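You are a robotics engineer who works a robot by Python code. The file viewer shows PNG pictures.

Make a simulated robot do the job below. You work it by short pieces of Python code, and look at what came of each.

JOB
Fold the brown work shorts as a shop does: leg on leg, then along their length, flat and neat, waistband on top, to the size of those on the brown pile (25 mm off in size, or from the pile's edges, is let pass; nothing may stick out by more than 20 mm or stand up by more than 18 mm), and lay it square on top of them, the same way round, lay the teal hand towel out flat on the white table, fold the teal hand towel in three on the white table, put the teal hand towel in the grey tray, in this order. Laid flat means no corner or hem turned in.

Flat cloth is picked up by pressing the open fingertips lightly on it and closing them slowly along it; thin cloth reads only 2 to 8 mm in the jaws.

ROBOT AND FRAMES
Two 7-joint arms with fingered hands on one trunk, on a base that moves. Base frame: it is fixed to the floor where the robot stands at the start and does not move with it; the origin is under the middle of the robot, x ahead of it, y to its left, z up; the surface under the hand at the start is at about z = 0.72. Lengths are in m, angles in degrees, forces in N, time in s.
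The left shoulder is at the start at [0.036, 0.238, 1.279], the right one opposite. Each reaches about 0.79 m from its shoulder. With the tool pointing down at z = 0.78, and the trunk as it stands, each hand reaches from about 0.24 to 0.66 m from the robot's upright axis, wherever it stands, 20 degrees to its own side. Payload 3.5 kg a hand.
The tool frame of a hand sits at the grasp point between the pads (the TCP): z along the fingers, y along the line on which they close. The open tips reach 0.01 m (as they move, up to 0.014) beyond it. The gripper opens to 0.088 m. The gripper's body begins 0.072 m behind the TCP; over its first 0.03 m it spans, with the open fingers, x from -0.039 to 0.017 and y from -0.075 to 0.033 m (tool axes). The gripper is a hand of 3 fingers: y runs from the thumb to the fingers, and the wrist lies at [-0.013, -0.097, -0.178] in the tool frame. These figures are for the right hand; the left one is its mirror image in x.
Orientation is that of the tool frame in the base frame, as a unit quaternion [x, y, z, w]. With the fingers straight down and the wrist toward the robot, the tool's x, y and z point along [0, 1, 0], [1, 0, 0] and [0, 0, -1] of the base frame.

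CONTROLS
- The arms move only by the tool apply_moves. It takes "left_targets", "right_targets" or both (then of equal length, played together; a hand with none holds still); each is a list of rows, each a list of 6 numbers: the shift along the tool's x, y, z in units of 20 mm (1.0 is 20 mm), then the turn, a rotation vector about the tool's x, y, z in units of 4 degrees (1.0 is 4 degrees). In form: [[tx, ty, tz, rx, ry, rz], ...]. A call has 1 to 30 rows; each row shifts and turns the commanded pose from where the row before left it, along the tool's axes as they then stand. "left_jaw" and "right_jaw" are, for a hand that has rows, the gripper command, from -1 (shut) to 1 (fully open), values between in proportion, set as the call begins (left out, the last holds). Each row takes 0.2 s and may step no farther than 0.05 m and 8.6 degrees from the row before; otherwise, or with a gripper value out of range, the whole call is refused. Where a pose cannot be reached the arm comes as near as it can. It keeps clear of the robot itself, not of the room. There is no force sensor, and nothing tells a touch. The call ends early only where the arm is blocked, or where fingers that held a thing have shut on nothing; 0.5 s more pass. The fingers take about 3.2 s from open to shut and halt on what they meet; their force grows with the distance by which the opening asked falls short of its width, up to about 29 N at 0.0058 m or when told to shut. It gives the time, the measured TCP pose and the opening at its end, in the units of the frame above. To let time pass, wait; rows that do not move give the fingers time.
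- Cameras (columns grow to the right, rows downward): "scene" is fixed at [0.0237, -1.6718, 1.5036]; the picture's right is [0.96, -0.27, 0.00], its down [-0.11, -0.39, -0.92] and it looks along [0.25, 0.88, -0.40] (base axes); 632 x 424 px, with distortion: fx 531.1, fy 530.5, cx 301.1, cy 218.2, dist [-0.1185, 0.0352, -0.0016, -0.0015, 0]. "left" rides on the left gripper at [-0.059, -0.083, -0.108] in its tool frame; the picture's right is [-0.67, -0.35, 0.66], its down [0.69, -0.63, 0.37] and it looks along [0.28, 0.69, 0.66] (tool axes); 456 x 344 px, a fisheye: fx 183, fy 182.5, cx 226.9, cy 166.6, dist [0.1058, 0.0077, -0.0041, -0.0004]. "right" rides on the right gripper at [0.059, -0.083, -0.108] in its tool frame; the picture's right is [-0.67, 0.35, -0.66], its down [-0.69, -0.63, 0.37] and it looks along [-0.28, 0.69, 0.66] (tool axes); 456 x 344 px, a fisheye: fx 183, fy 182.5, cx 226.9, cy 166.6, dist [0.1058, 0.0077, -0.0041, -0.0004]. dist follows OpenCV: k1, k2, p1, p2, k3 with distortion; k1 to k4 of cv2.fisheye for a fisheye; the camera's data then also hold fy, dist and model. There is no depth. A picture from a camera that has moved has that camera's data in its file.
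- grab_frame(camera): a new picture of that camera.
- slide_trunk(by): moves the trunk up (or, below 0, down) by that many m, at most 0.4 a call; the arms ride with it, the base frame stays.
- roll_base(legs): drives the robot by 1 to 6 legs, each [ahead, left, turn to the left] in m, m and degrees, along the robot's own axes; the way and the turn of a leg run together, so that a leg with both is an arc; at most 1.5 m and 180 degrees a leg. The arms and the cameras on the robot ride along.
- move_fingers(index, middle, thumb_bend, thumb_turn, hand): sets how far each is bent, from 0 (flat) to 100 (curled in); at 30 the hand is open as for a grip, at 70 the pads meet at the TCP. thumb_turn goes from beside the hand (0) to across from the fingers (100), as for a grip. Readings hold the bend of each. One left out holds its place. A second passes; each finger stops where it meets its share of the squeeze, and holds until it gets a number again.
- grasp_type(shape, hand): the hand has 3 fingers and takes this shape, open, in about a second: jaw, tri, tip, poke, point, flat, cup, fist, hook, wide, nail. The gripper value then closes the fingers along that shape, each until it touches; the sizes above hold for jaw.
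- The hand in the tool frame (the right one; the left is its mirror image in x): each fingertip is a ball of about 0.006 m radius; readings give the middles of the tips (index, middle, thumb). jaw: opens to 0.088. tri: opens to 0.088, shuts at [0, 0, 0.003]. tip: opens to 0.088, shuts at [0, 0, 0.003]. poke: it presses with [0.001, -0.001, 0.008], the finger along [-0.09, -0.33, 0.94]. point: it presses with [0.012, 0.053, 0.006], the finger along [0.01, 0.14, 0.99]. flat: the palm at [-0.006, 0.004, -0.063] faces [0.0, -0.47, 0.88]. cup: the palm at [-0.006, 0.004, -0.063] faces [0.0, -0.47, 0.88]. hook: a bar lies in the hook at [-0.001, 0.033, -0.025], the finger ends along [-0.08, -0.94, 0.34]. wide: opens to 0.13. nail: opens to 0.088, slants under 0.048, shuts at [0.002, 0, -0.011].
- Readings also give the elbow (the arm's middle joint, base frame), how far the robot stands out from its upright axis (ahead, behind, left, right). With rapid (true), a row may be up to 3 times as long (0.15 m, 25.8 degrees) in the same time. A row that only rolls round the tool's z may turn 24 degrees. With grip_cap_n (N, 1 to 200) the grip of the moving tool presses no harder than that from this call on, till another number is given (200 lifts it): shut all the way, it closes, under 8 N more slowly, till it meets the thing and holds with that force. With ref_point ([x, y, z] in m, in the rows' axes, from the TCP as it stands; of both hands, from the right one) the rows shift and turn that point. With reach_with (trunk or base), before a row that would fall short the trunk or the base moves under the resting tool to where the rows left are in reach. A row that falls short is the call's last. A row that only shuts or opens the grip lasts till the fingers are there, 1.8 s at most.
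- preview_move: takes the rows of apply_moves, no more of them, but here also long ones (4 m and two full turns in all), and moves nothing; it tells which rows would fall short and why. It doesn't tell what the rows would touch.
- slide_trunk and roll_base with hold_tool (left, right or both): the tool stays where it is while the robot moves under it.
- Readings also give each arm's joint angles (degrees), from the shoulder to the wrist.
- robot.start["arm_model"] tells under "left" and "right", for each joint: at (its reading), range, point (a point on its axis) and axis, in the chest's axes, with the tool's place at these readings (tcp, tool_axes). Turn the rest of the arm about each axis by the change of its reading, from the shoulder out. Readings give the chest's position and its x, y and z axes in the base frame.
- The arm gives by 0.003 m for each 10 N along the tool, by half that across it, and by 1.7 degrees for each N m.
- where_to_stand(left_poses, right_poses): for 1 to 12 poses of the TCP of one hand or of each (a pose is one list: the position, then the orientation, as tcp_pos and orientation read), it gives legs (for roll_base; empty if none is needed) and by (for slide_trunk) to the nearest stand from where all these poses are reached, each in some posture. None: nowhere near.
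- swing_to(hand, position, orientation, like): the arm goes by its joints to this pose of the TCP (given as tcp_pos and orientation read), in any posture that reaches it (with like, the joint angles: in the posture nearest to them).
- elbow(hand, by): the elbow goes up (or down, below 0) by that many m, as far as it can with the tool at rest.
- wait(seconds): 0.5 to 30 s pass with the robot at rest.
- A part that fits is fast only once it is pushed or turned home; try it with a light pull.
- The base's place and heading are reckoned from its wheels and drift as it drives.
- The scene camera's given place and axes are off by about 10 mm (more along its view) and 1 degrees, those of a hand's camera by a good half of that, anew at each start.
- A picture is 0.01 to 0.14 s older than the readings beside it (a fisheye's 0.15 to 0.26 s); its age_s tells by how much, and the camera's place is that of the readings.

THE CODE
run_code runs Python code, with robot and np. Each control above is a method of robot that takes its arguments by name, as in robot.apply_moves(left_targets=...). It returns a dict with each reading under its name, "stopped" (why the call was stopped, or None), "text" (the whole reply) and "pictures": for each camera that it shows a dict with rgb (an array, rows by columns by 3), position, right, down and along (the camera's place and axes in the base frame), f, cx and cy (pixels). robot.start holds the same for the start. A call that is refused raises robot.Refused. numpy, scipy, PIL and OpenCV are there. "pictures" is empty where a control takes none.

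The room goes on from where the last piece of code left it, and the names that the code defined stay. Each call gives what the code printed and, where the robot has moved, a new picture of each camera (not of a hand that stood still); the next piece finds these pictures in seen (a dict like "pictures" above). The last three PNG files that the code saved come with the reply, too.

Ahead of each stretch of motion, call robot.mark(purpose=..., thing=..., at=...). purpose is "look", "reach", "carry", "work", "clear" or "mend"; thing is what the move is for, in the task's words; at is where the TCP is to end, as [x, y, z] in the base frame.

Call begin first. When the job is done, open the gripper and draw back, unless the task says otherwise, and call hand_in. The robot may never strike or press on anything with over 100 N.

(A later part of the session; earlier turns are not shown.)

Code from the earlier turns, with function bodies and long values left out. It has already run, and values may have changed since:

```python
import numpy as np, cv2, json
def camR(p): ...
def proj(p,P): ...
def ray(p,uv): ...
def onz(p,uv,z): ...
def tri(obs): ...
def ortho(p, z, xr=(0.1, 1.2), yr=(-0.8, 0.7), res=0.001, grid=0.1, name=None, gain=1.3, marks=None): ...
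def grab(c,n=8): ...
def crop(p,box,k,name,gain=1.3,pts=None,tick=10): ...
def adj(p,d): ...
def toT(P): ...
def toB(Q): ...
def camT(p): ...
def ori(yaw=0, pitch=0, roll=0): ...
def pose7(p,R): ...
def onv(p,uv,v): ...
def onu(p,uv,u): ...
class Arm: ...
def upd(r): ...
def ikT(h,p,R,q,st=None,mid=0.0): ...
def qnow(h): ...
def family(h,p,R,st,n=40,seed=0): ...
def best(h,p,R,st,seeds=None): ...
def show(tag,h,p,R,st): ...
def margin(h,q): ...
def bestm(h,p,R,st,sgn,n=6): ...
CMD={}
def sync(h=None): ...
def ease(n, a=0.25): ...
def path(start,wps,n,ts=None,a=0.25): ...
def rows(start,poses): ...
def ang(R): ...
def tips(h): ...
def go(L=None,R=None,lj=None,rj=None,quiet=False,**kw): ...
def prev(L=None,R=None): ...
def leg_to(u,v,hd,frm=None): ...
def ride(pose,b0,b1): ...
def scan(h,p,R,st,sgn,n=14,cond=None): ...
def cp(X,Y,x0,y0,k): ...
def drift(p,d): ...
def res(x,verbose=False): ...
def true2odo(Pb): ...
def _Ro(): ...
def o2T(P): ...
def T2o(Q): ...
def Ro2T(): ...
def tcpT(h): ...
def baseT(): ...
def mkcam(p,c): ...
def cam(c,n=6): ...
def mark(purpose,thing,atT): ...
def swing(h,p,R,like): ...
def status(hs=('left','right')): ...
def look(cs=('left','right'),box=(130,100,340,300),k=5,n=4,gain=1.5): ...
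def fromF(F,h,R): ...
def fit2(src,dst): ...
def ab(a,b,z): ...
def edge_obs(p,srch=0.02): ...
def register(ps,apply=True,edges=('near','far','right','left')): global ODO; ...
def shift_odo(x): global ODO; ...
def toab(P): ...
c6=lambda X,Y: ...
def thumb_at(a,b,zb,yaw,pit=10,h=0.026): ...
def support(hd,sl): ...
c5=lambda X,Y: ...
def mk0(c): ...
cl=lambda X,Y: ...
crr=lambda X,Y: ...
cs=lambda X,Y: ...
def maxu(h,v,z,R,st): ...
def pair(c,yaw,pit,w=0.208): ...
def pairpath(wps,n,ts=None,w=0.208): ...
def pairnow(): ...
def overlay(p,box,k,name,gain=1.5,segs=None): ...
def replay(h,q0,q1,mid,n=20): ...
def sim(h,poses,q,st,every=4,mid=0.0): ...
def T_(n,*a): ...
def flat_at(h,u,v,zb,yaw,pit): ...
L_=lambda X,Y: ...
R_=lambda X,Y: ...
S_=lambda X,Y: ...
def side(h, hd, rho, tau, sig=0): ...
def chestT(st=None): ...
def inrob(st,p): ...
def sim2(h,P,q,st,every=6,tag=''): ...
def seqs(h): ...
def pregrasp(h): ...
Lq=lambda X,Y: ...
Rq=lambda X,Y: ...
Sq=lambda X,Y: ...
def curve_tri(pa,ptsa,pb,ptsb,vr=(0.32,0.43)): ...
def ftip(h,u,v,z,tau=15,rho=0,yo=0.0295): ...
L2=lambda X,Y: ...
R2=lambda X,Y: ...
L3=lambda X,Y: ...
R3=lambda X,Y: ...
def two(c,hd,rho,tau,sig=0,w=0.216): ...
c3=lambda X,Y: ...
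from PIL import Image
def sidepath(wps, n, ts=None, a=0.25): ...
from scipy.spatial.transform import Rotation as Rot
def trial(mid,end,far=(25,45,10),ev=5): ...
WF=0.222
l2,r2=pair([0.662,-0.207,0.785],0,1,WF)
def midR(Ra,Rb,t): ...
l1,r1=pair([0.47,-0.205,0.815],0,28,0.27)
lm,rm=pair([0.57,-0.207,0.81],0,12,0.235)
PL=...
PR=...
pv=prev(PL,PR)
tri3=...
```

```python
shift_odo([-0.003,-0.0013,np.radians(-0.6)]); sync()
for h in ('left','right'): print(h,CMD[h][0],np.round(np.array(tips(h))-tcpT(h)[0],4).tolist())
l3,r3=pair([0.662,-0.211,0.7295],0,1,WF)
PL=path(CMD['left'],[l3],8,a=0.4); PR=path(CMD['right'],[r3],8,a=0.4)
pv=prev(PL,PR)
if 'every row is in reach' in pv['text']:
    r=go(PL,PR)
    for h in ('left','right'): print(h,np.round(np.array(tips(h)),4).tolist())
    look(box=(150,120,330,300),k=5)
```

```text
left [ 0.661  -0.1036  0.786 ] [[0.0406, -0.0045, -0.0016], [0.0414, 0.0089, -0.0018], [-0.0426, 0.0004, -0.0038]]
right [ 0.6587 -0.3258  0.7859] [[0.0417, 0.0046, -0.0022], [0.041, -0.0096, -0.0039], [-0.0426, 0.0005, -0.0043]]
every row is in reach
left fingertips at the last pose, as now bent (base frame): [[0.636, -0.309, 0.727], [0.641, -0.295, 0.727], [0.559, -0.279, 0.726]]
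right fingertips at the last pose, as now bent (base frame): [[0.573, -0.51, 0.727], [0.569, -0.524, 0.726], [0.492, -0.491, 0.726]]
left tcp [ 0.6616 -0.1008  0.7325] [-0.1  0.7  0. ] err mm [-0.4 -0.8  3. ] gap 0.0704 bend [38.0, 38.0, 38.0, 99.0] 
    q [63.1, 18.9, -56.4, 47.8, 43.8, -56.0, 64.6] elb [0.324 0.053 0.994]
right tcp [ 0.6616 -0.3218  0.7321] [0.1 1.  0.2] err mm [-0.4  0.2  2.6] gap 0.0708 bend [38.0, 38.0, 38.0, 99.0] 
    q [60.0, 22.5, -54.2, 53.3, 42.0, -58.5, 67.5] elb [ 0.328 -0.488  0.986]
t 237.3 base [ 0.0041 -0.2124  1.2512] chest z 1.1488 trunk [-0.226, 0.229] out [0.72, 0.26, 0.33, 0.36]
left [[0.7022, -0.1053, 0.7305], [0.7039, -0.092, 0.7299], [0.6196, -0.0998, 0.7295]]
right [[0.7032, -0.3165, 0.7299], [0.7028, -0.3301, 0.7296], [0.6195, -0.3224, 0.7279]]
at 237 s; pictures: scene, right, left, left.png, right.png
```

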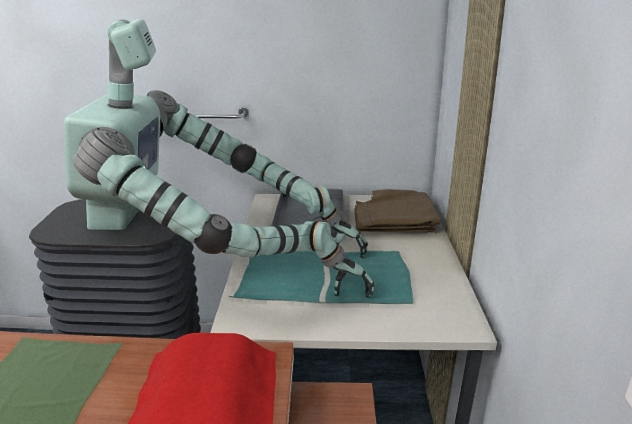

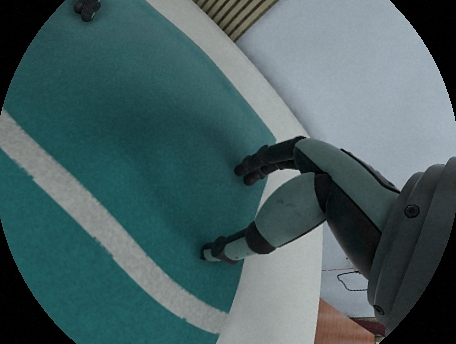

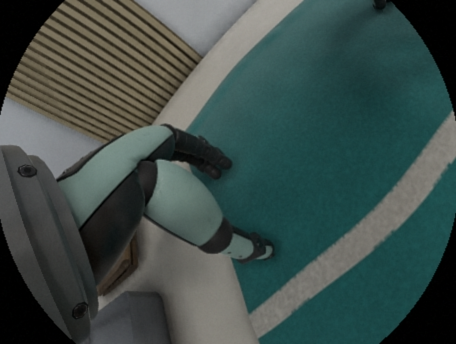

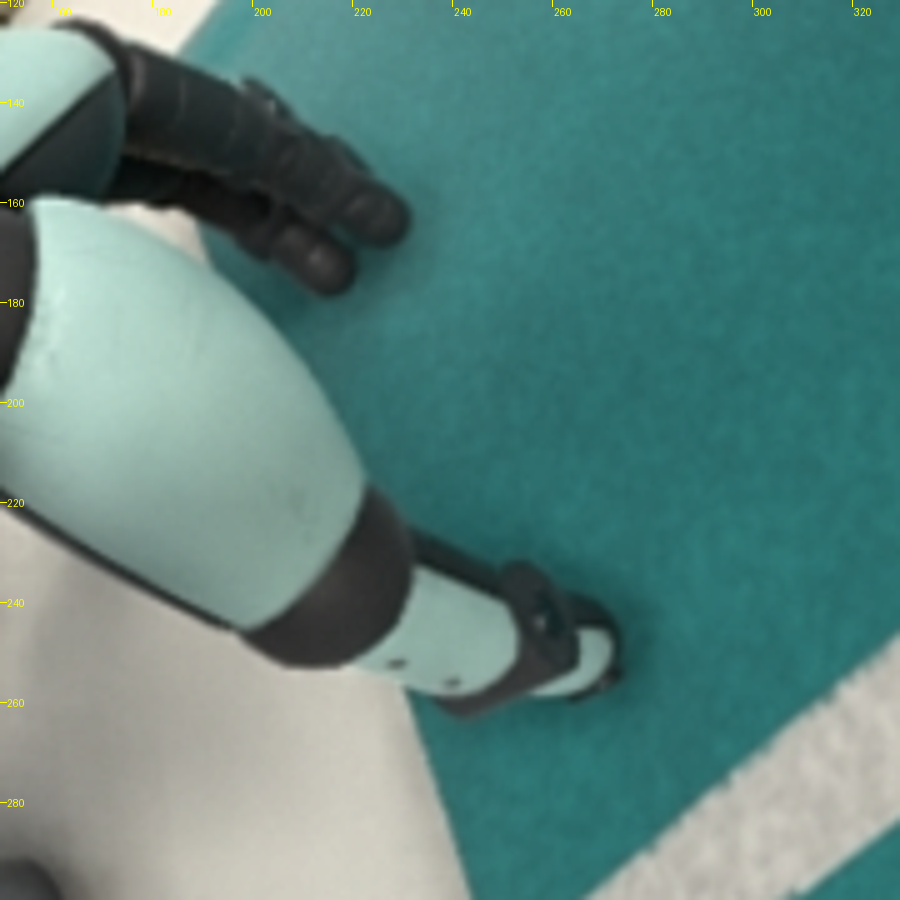

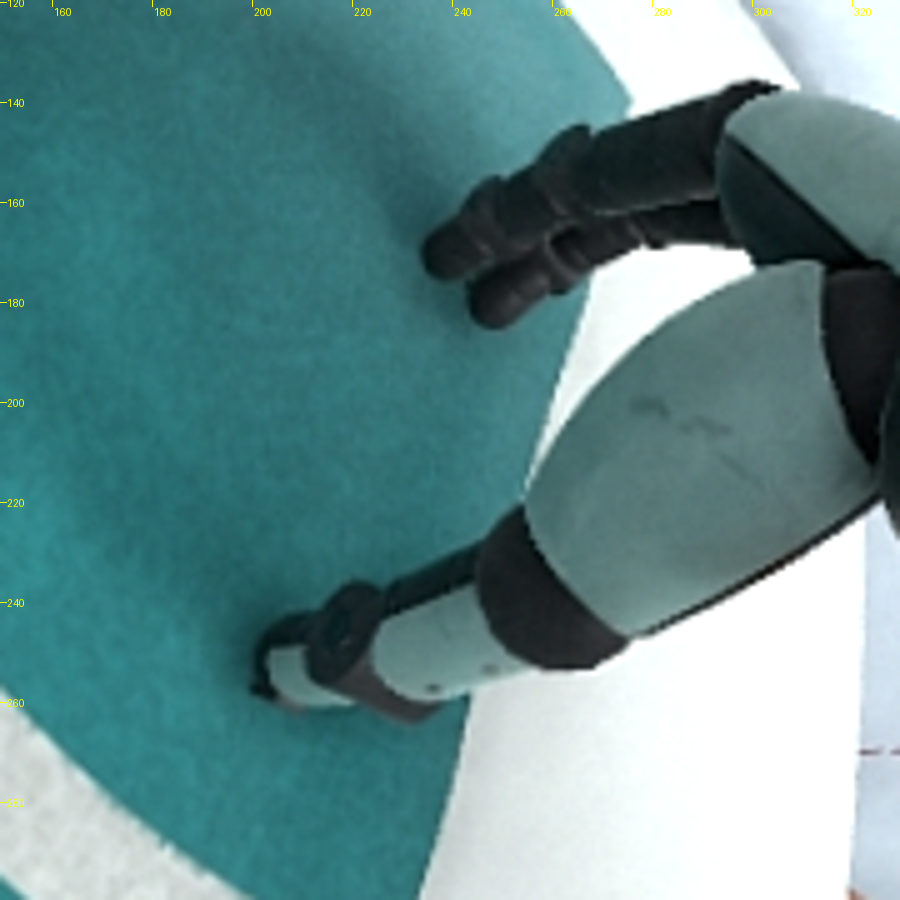

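```python
l4,r4=pair([0.662,-0.211,0.7307],0,0.3,WF)
PL=path(CMD['left'],[l4],3)+[l4]*5; PR=path(CMD['right'],[r4],3)+[r4]*5
r=go(PL,PR,-0.4,-0.4)
l5,r5=pair([0.662,-0.211,0.7302],0,0.3,WF)
r=go(path(CMD['left'],[l5],4),path(CMD['right'],[r5],4),-1,-1)
look(box=(100,80,360,320),k=4)
ps=cam('scene',12); crop(ps,(220,200,450,320),5,'sc.png',gain=1.4)
```

```text
left tcp [ 0.6617 -0.1003  0.732 ] [-0.2  0.3  0. ] err mm [-0.3 -0.3  1.3] gap 0.0127 bend [69.0, 67.0, 64.0, 100.0] 
    q [63.2, 18.9, -56.3, 47.7, 44.4, -56.1, 64.2] elb [0.325 0.054 0.994]
right tcp [ 0.6616 -0.3216  0.7321] [ 0.3  0.6 -0.3] err mm [-0.4  0.4  1.4] gap 0.011 bend [70.0, 68.0, 63.0, 100.0] 
    q [60.3, 22.3, -54.2, 53.1, 42.5, -59.3, 67.3] elb [ 0.329 -0.487  0.987]
t 239.4 base [ 0.0041 -0.2124  1.2512] chest z 1.1487 trunk [-0.226, 0.229] out [0.71, 0.26, 0.33, 0.36]
left tcp [ 0.6618 -0.0998  0.7319] [-0.1  0.3  0. ] err mm [-0.2  0.2  1.7] gap 0.0061 bend [71.0, 70.0, 66.0, 100.0] 
    q [63.2, 18.9, -56.3, 47.6, 44.3, -56.1, 64.2] elb [0.325 0.053 0.994]
right tcp [ 0.6616 -0.3211  0.7323] [ 0.3  0.6 -0.2] err mm [-0.4  0.9  2.1] gap 0.0004 bend [70.0, 71.0, 66.0, 100.0] 
    q [60.3, 22.3, -54.2, 53.1, 42.5, -59.3, 67.3] elb [ 0.329 -0.487  0.987]
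t 240.9 base [ 0.0041 -0.2124  1.2512] chest z 1.1486 trunk [-0.226, 0.229] out [0.7, 0.26, 0.33, 0.36]
at 241 s; pictures: scene, right, left, left.png, right.png, sc.png
```

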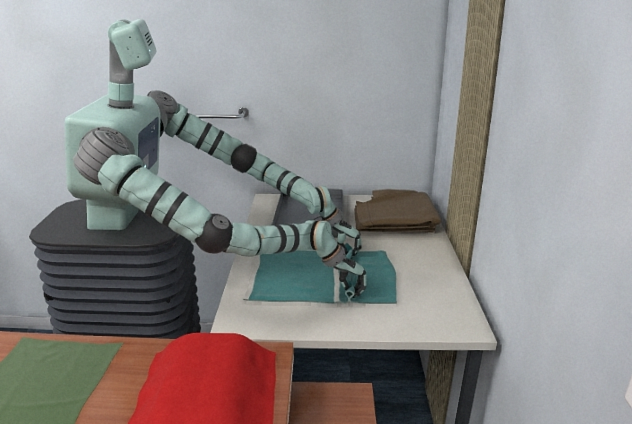

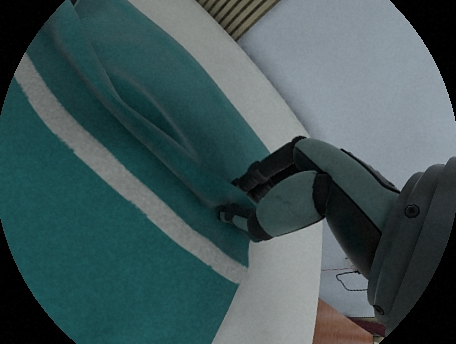

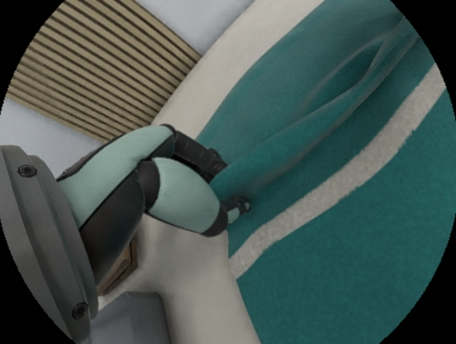

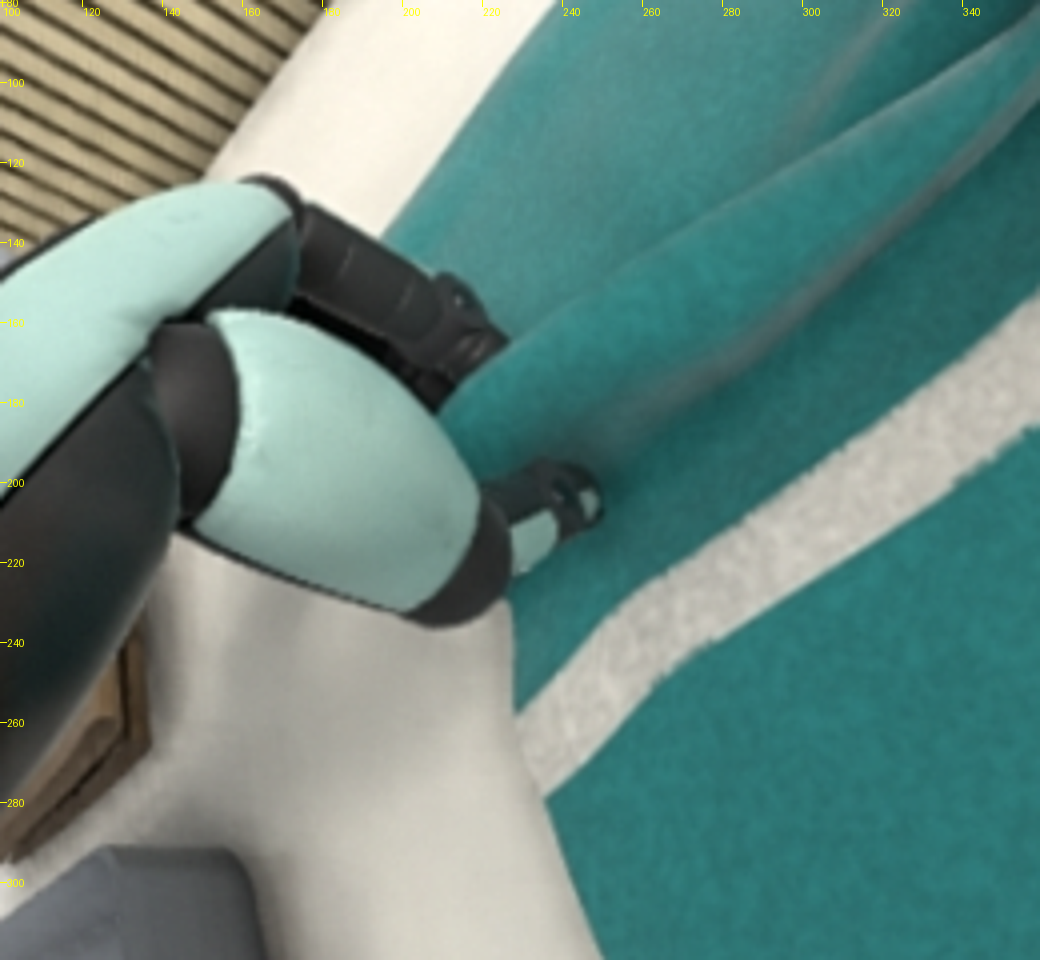

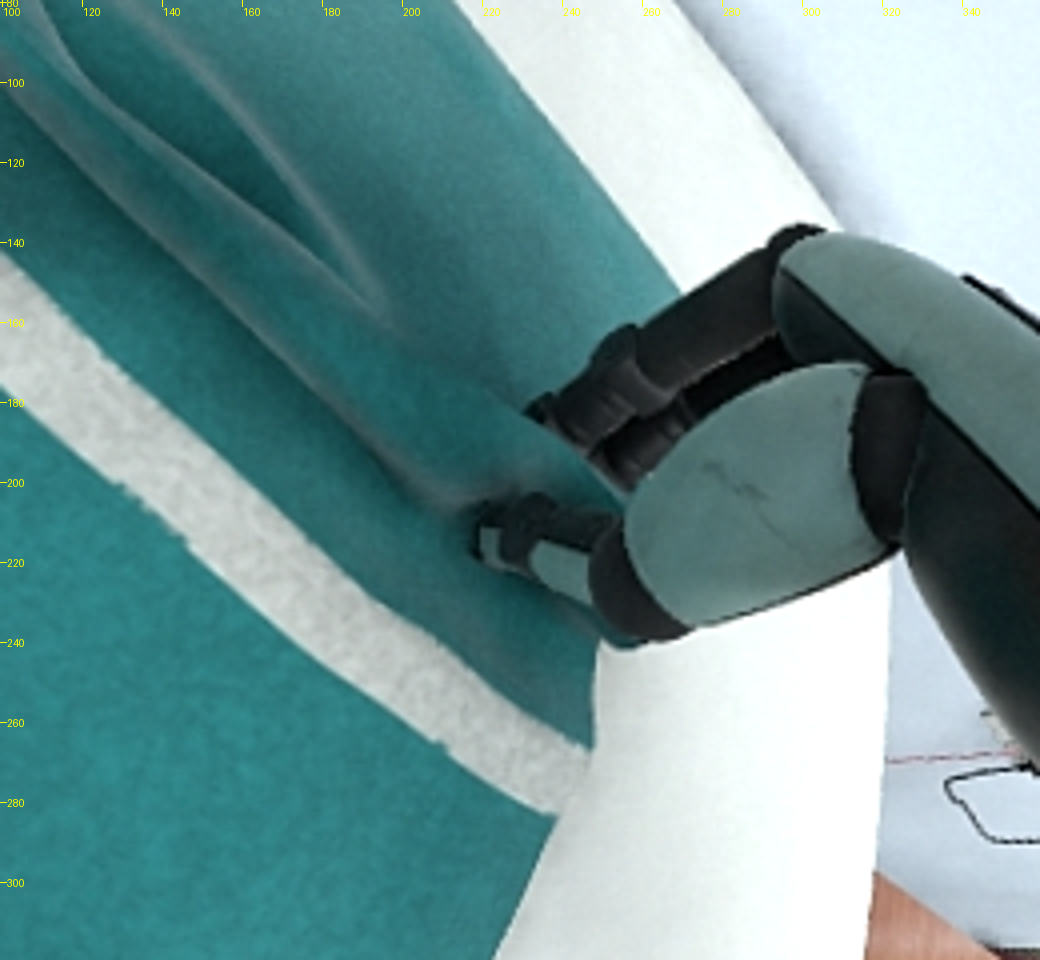

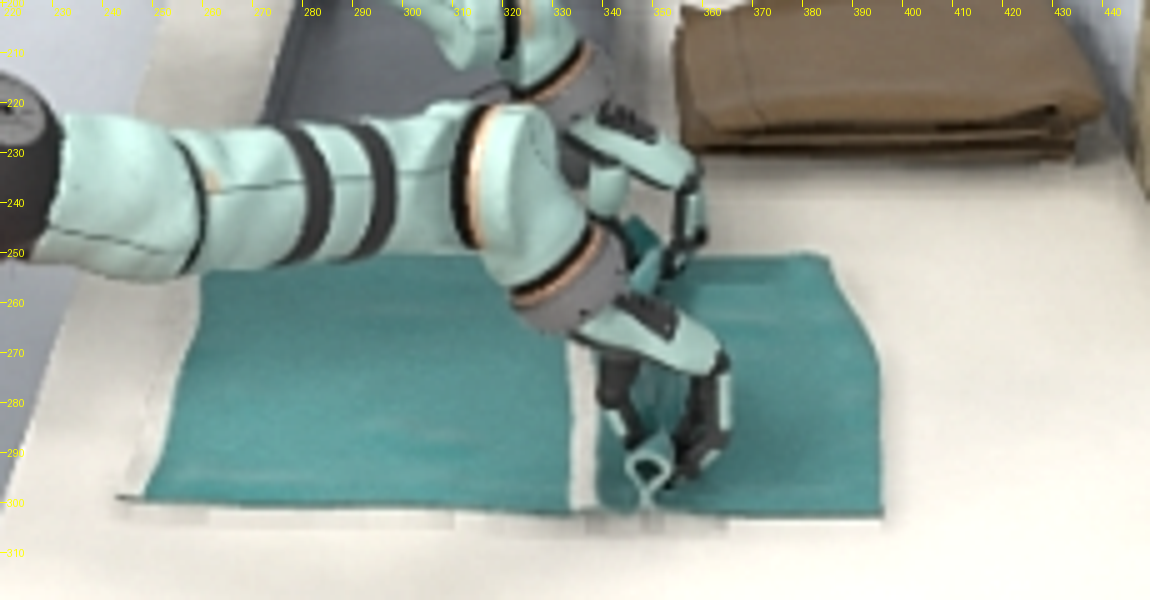

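```python
for n,uv in dict(NR=(243,298.5),FR=(396,302.5),stripeR=(336,301),FL=(385,251),farmid=(395,272),nearL=(259.5,255),nearmid=(256.5,272)).items():
    print(n,onz(ps,uv,0.723))
sync()
print(pairnow())
cN=(CMD['left'][0]+CMD['right'][0])/2
wps=[[*cN,0,0.4,0.2215],[0.661,-0.211,0.79,0,1,0.224],[0.625,-0.209,0.823,0,4,0.225],[0.55,-0.205,0.818,0,14,0.225],[0.447,-0.203,0.752,0,30,0.225]]
out=pairpath(wps,30)
print(len(out),len(out[0]))
PL,PR=out[0],out[1]
print(np.round([p[0] for p in PL[::3]],3).tolist())
pv=prev(PL,PR)
sim2('right',PR,qnow('right'),None,4,'')
```

```text
NR [[ 0.3678 -0.3492  0.723 ]]
FR [[ 0.7802 -0.3557  0.723 ]]
stripeR [[ 0.6193 -0.3524  0.723 ]]
FL [[ 0.7813 -0.0572  0.723 ]]
farmid [[ 0.7971 -0.191   0.723 ]]
nearL [[ 0.385  -0.0973  0.723 ]]
nearmid [[ 0.3879 -0.2041  0.723 ]]
[np.float64(0.6616662797537027), np.float64(-0.2104543163182075), np.float64(0.7321), np.float64(-0.05996142275316174), np.float64(0.3)]
2 30
[[0.662, -0.1, 0.735], [0.662, -0.1, 0.748], [0.661, -0.099, 0.771], [0.66, -0.099, 0.796], [0.642, -0.098, 0.817], [0.615, -0.096, 0.823], [0.576, -0.094, 0.82], [0.53, -0.092, 0.812], [0.484, -0.091, 0.782], [0.457, -0.091, 0.76]]
every row is in reach
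left fingertips at the last pose, as now bent (base frame): [[0.401, -0.226, 0.752], [0.406, -0.212, 0.753], [0.392, -0.218, 0.748]]
right fingertips at the last pose, as now bent (base frame): [[0.335, -0.43, 0.751], [0.329, -0.445, 0.751], [0.322, -0.431, 0.746]]
 r 3 [ 0.662 -0.322  0.748] e0.000/0 m46 [ 61  23 -53  55  44 -61  67] elb [ 0.33 -0.49  0.99] wr [ 0.56 -0.33  0.92]
 r 7 [ 0.661 -0.323  0.78 ] e0.000/0 m49 [ 61  26 -52  62  47 -68  69] elb [ 0.33 -0.5   1.  ] wr [ 0.56 -0.34  0.96]
 r 11 [ 0.65  -0.323  0.811] e0.000/0 m52 [ 60  30 -50  72  48 -75  74] elb [ 0.33 -0.52  1.  ] wr [ 0.55 -0.34  0.99]
 r 15 [ 0.615 -0.321  0.823] e0.000/0 m56 [ 55  34 -50  86  45 -82  82] elb [ 0.31 -0.55  0.99] wr [ 0.5  -0.33  0.99]
 r 19 [ 0.561 -0.318  0.819] e0.000/0 m41 [ 47  37 -51 102  33 -87  93] elb [ 0.28 -0.57  0.96] wr [ 0.43 -0.33  0.97]
 r 23 [ 0.498 -0.316  0.793] e0.000/0 m30 [ 35  37 -57 113  12 -89 103] elb [ 0.23 -0.59  0.93] wr [ 0.34 -0.33  0.92]
 r 27 [ 0.457 -0.316  0.76 ] e0.000/0 m30 [ 28  37 -64 113  -6 -87 111] elb [ 0.19 -0.6   0.91] wr [ 0.29 -0.33  0.87]
 r 29 [ 0.447 -0.316  0.752] e0.000/0 m31 [ 26  37 -65 113 -11 -87 113] elb [ 0.18 -0.6   0.91] wr [ 0.27 -0.33  0.86]
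at 241 s; pictures: scene
```

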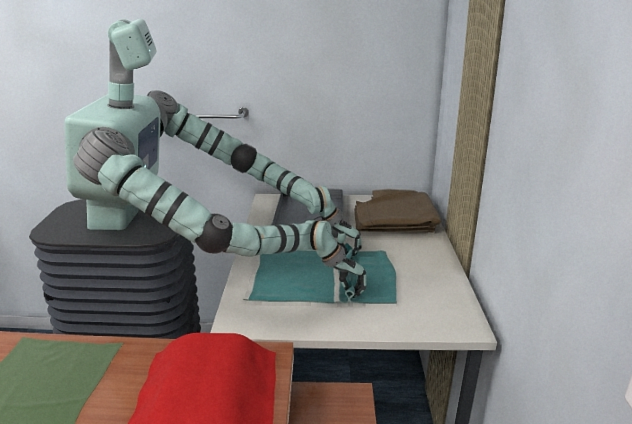

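```python
mark('work','teal hand towel',[0.447,-0.203,0.752])
wps=[[*cN,0,0.4,0.2215],[0.661,-0.211,0.79,0,1,0.224],[0.625,-0.209,0.823,0,4,0.225],[0.54,-0.205,0.815,0,15,0.225]]
out=pairpath(wps,20); PL,PR=out[0],out[1]
pv=prev(PL,PR)
if 'every row is in reach' in pv['text']:
    r=go(PL,PR)
    ps=cam('scene',12); pl=cam('left',6); pr=cam('right',6)
    crop(ps,(220,200,450,320),5,'sc.png',gain=1.4)
    crop(pl,(0,0,456,344),2,'l.png',gain=1.6); crop(pr,(0,0,456,344),2,'r.png',gain=1.6)
```

```text
every row is in reach
left fingertips at the last pose, as now bent (base frame): [[0.489, -0.255, 0.813], [0.495, -0.242, 0.813], [0.48, -0.247, 0.812]]
right fingertips at the last pose, as now bent (base frame): [[0.424, -0.46, 0.812], [0.418, -0.475, 0.812], [0.41, -0.46, 0.81]]
left tcp [ 0.5401 -0.0924  0.8131] [-0.2 14.7 -0.1] err mm [ 0.1  0.1 -1.9] gap 0.0037 bend [70.0, 69.0, 67.0, 100.0] 
    q [45.8, 38.4, -55.2, 106.8, 29.2, -86.2, 96.1] elb [0.256 0.17  0.963]
right tcp [ 0.5402 -0.3184  0.8136] [-0.2 14.3  0.3] err mm [ 0.2 -0.9 -1.4] gap 0.0 bend [70.0, 71.0, 67.0, 100.0] 
    q [43.5, 37.7, -52.6, 108.0, 29.4, -89.9, 97.2] elb [ 0.264 -0.584  0.955]
t 245.4 base [ 0.0041 -0.2124  1.2512] chest z 1.1485 trunk [-0.226, 0.229] out [0.58, 0.26, 0.45, 0.45]
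at 245 s; pictures: scene, right, left, sc.png, l.png, r.png
```

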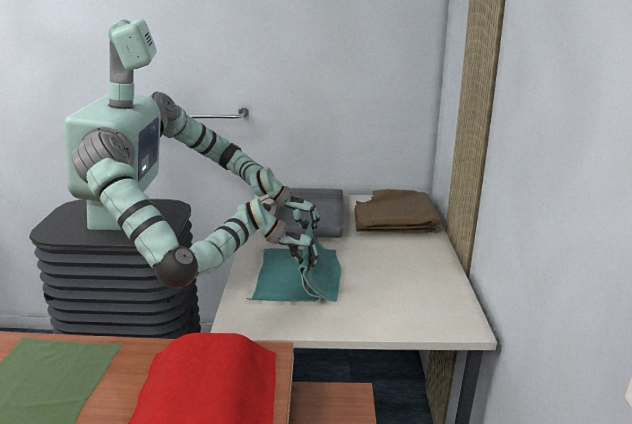

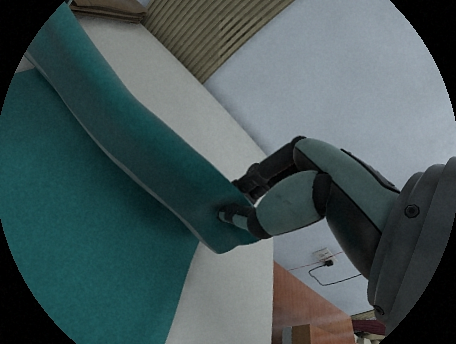

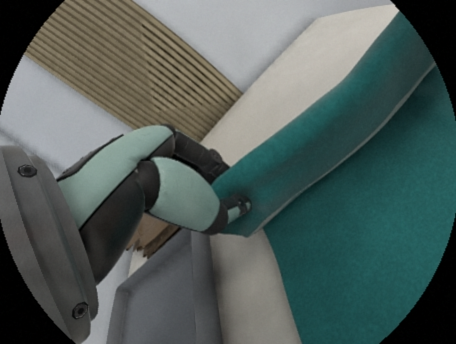

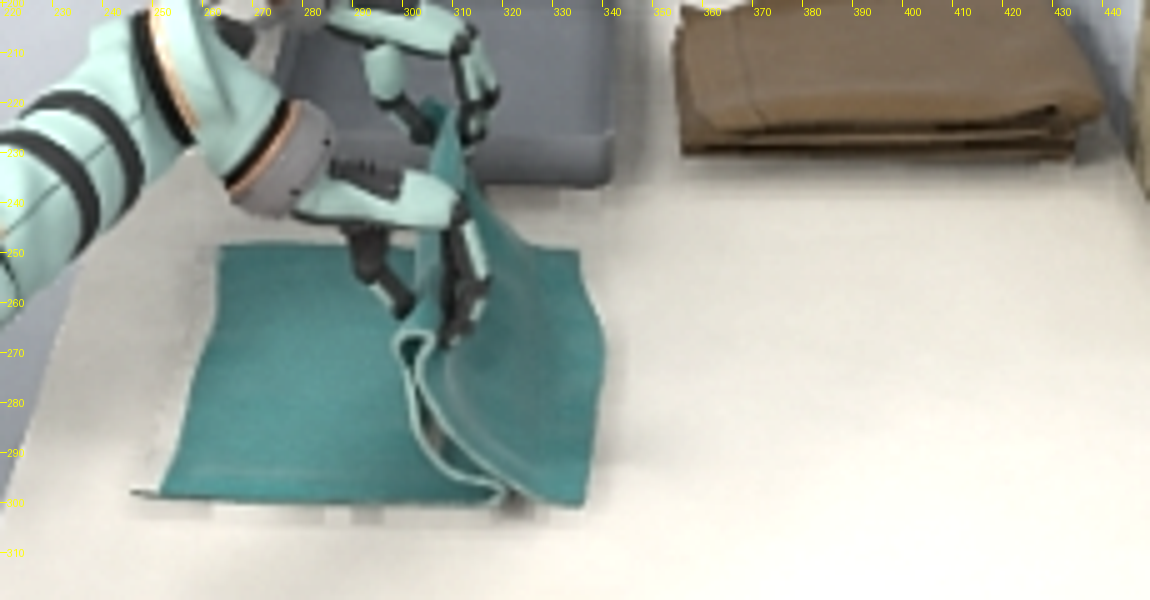

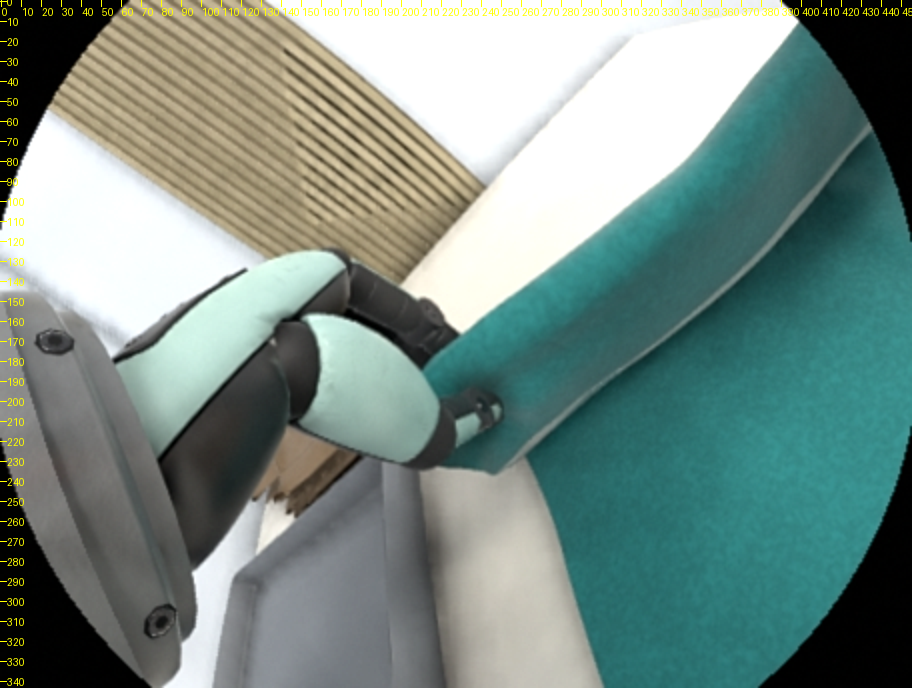

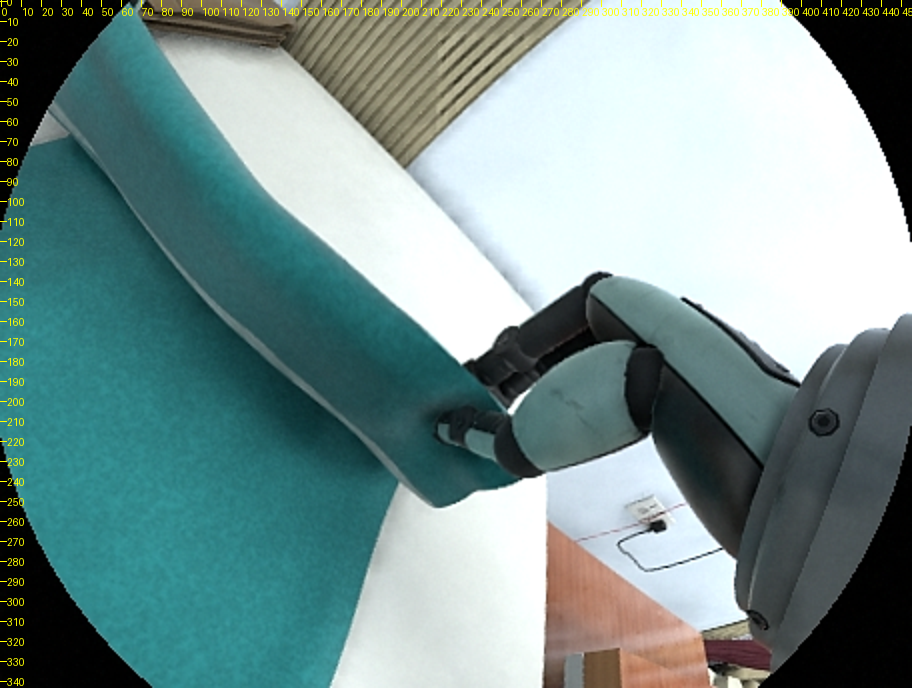

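```python
for n,uv in dict(NR=(246,297.8),nearL=(263,250),nearmid=(259.5,272),nr2=(254,290)).items():
    print(n,onz(ps,uv,0.723))
print(onv(ps,(302,266),-0.352),onv(ps,(320,298),-0.352),onv(ps,(336.3,300.5),-0.352))
sync(); cN=(CMD['left'][0]+CMD['right'][0])/2
wps=[[*cN,0,14.5,0.2255],[0.475,-0.202,0.79,0,23,0.225],[0.422,-0.199,0.752,0,30,0.225]]
out=pairpath(wps,14); PL,PR=out[0],out[1]
pv=prev(PL,PR)
if 'every row is in reach' in pv['text']:
    r=go(PL,PR)
    ps=cam('scene',12); pl=cam('left',6); pr=cam('right',6)
    crop(ps,(220,220,350,320),9,'sc.png',gain=1.4,tick=5)
    crop(pl,(0,0,456,344),2,'l.png',gain=1.6); crop(pr,(0,0,456,344),2,'r.png',gain=1.6)
```

```text
NR [[ 0.3754 -0.3453  0.723 ]]
nearL [[ 0.3924 -0.063   0.723 ]]
nearmid [[ 0.3967 -0.2037  0.723 ]]
nr2 [[ 0.3924 -0.3045  0.723 ]]
[[ 0.528  -0.352   0.8289]] [[ 0.5762 -0.352   0.7314]] [[ 0.6201 -0.352   0.7243]]
every row is in reach
left fingertips at the last pose, as now bent (base frame): [[0.379, -0.216, 0.753], [0.383, -0.203, 0.753], [0.37, -0.208, 0.749]]
right fingertips at the last pose, as now bent (base frame): [[0.313, -0.418, 0.749], [0.309, -0.432, 0.75], [0.301, -0.42, 0.745]]
left tcp [ 0.4217 -0.087   0.7524] [ 0.1 30.   0.1] err mm [-0.3 -0.5  0.4] gap 0.0035 bend [70.0, 69.0, 67.0, 100.0] 
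    q [26.2, 40.1, -68.8, 116.7, -11.9, -88.0, 115.1] elb [0.159 0.194 0.913]
right tcp [ 0.4227 -0.3125  0.7516] [ 0.2 30.4 -0.1] err mm [ 0.7 -1.  -0.4] gap 0.0 bend [70.0, 71.0, 67.0, 100.0] 
    q [25.4, 37.1, -68.7, 115.8, -12.1, -91.8, 116.1] elb [ 0.173 -0.599  0.903]
t 248.7 base [ 0.0041 -0.2124  1.2512] chest z 1.1486 trunk [-0.226, 0.229] out [0.45, 0.26, 0.47, 0.46]
at 249 s; pictures: scene, right, left, sc.png, l.png, r.png
```

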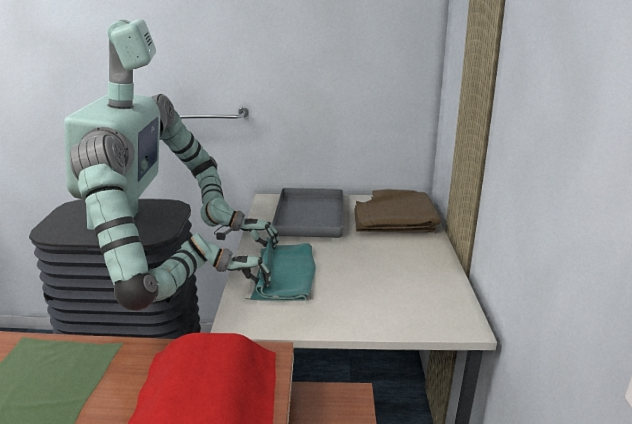

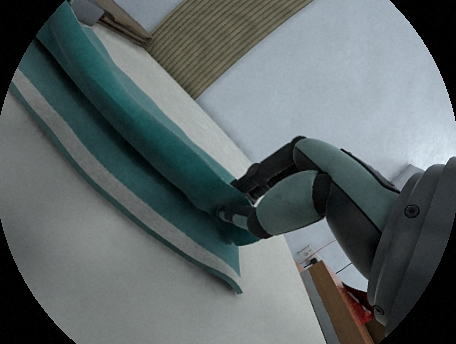

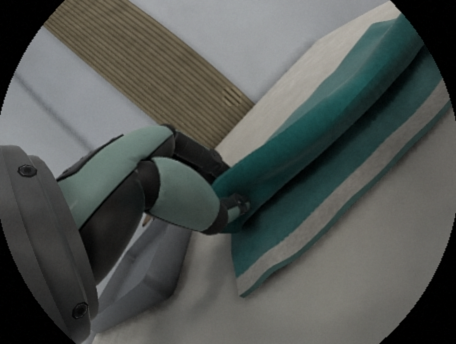

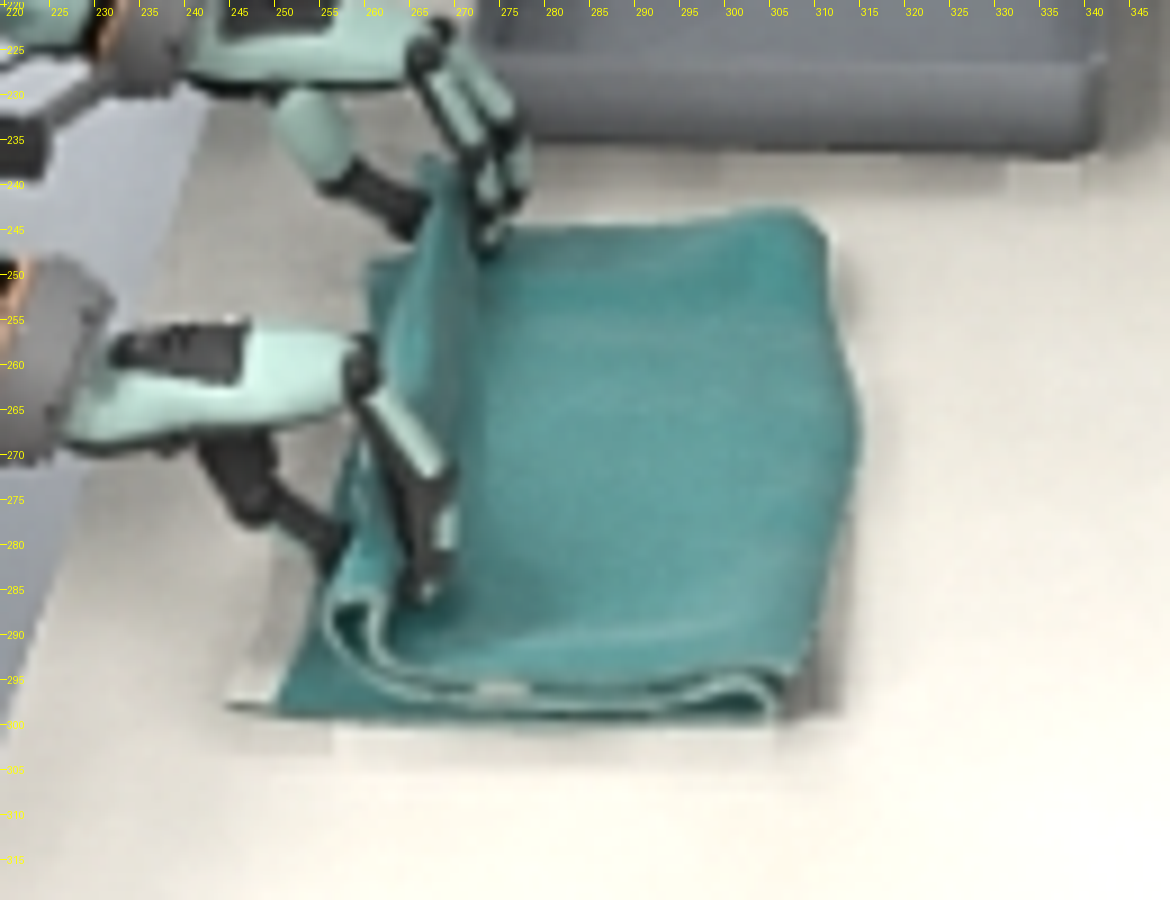

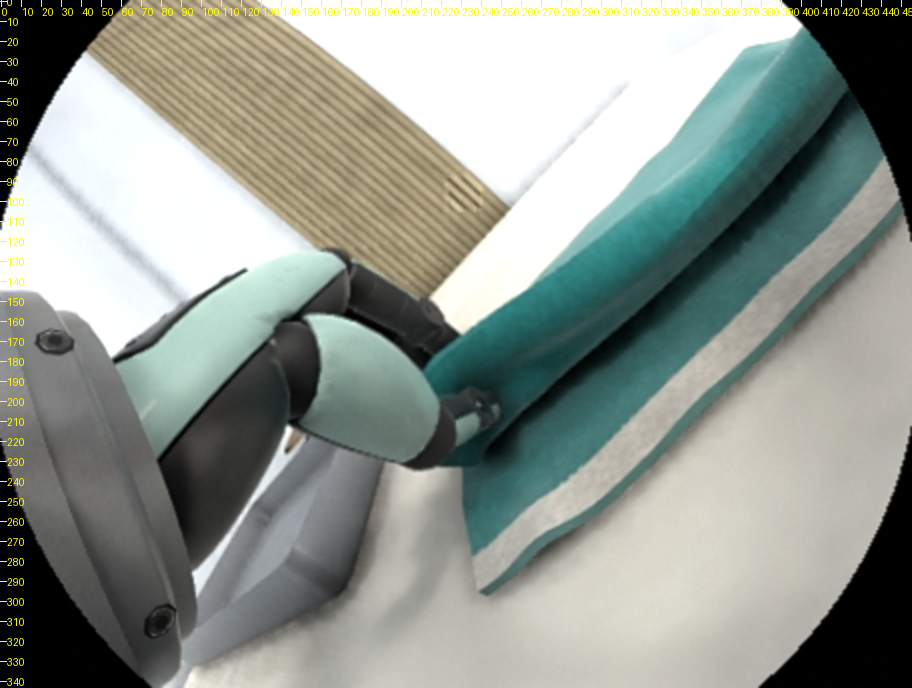

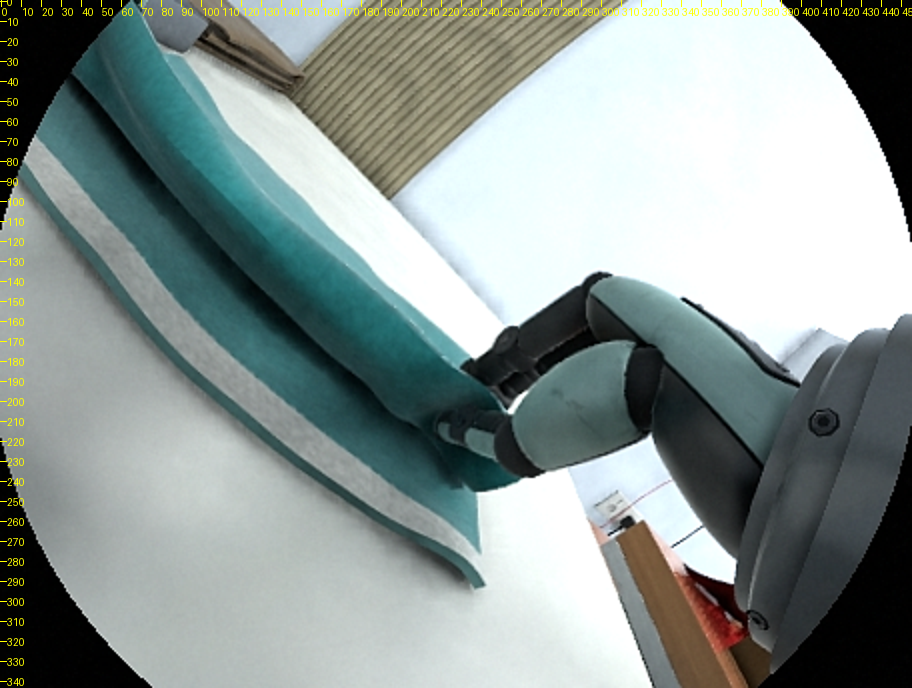

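```python
V0=-0.348
mid=[cp(X,Y,220,220,9) for X,Y in [(772,705),(745,680),(700,695),(620,706),(500,702),(420,695),(370,675),(335,640),(330,610),(352,594)]]
top=[cp(X,Y,220,220,9) for X,Y in [(352,594),(376,605),(378,640),(410,670),(480,682),(600,686),(700,675),(750,665),(795,672)]]
M=np.array([onv(ps,p,V0)[0] for p in mid]); Tp=np.array([onv(ps,p,V0)[0] for p in top])
print(M[:,[0,2]].round(4).tolist(), np.linalg.norm(np.diff(M,axis=0),axis=1).sum())
print(Tp[:,[0,2]].round(4).tolist(), np.linalg.norm(np.diff(Tp,axis=0),axis=1).sum())
print(onv(ps,cp(226,705,220,220,9),V0))
print('L near corner',onz(pl,(241,297),0.721),'R near corner',onz(pr,(241,293),0.723))
tri3((0.32,0.62),(-0.40,0.0),res=0.0007)
```

```text
[[0.5365, 0.7285], [0.5285, 0.7372], [0.515, 0.7316], [0.491, 0.7271], [0.4549, 0.7277], [0.4309, 0.7296], [0.4161, 0.7363], [0.406, 0.7484], [0.4049, 0.7588], [0.4117, 0.7645]] 0.16237401307969415
[[0.4117, 0.7645], [0.4187, 0.7609], [0.4189, 0.7487], [0.4282, 0.7384], [0.4491, 0.7346], [0.4851, 0.7341], [0.515, 0.7386], [0.53, 0.7425], [0.5434, 0.7403]] 0.15054669917724645
[[ 0.3721 -0.348   0.7245]]
L near corner [[ 0.3668 -0.0556  0.721 ]] R near corner [[ 0.373  -0.3521  0.723 ]]
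at 249 s; pictures: o.png
```

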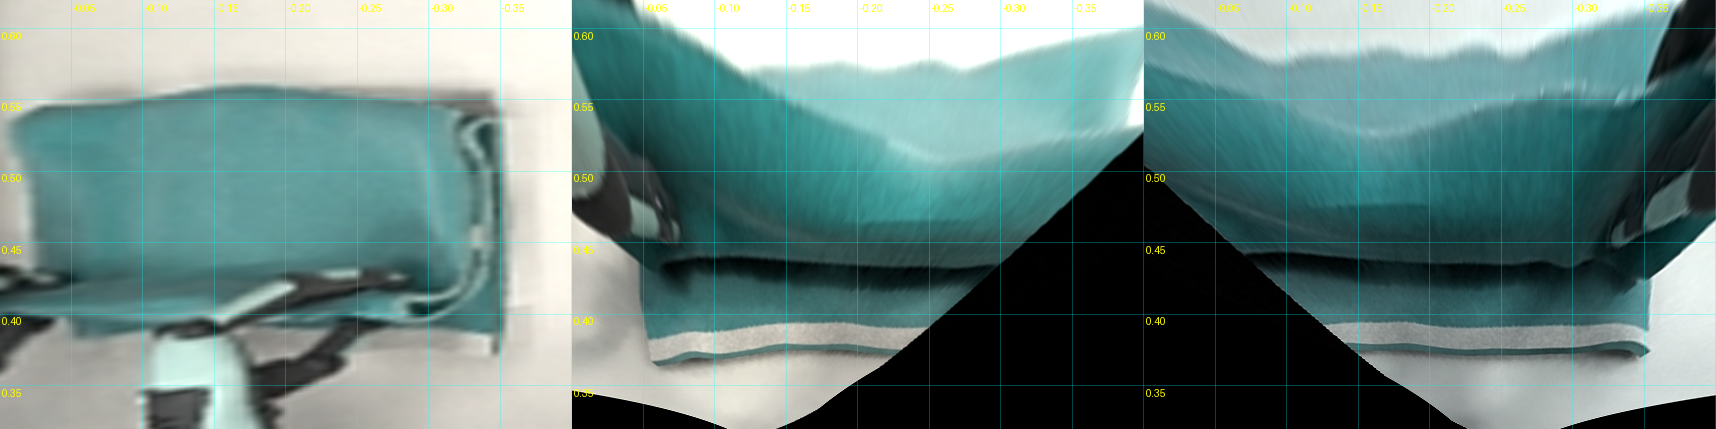

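```python
sync(); cN=(CMD['left'][0]+CMD['right'][0])/2
wps=[[*cN,0,30.2,0.2255],[0.410,-0.2,0.749,0,30,0.225]]
o1=pairpath(wps,4)
wps2=[[0.410,-0.2,0.749,0,30,0.225],[0.404,-0.2,0.757,0,29,0.225],[0.400,-0.2,0.785,0,18,0.224],[0.412,-0.2,0.805,0,5,0.222]]
o2=pairpath(wps2,13,ts=[0.32,0.68,1.0])
print(np.round([p[0] for p in o2[0]],3).tolist())
pv=prev(o1[0]+o2[0],o1[1]+o2[1])
if 'every row is in reach' in pv['text']:
    r=go(o1[0],o1[1],quiet=True)
    mark('clear','teal hand towel',[0.412,-0.2,0.805])
    r=go(o2[0],o2[1],0.6,0.6)
    ps=cam('scene',12); pl=cam('left',6); pr=cam('right',6)
    crop(ps,(220,220,350,320),9,'sc.png',gain=1.4,tick=5)
    tri3((0.32,0.62),(-0.40,0.0),z=0.73,res=0.0007)
```

```text
[[0.409, -0.088, 0.749], [0.408, -0.088, 0.75], [0.407, -0.088, 0.751], [0.405, -0.088, 0.754], [0.404, -0.088, 0.758], [0.402, -0.088, 0.765], [0.401, -0.088, 0.774], [0.4, -0.088, 0.783], [0.401, -0.088, 0.79], [0.404, -0.088, 0.796], [0.408, -0.089, 0.801], [0.411, -0.089, 0.804], [0.412, -0.089, 0.805]]
every row is in reach
left fingertips at the last pose, as now bent (base frame): [[0.368, -0.215, 0.803], [0.373, -0.203, 0.803], [0.359, -0.207, 0.804]]
right fingertips at the last pose, as now bent (base frame): [[0.304, -0.413, 0.801], [0.298, -0.427, 0.801], [0.29, -0.414, 0.802]]
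left tcp [ 0.412  -0.0884  0.8049] [-0.2  5.1 -0. ] err mm [ 0.   0.6 -0.1] gap 0.0682 bend [38.0, 38.0, 39.0, 98.0] 
    q [30.1, 37.9, -50.4, 127.7, 37.4, -107.9, 100.0] elb [0.186 0.184 0.92 ]
right tcp [ 0.4121 -0.3105  0.8056] [-0.   4.9 -0.3] err mm [0.1 0.5 0.6] gap 0.0715 bend [38.0, 38.0, 37.0, 99.0] 
    q [26.8, 31.8, -47.6, 127.3, 35.6, -113.9, 99.5] elb [ 0.19  -0.577  0.898]
t 253.7 base [ 0.0041 -0.2124  1.2512] chest z 1.1487 trunk [-0.226, 0.229] out [0.47, 0.26, 0.46, 0.44]
at 254 s; pictures: scene, right, left, sc.png, o.png
```

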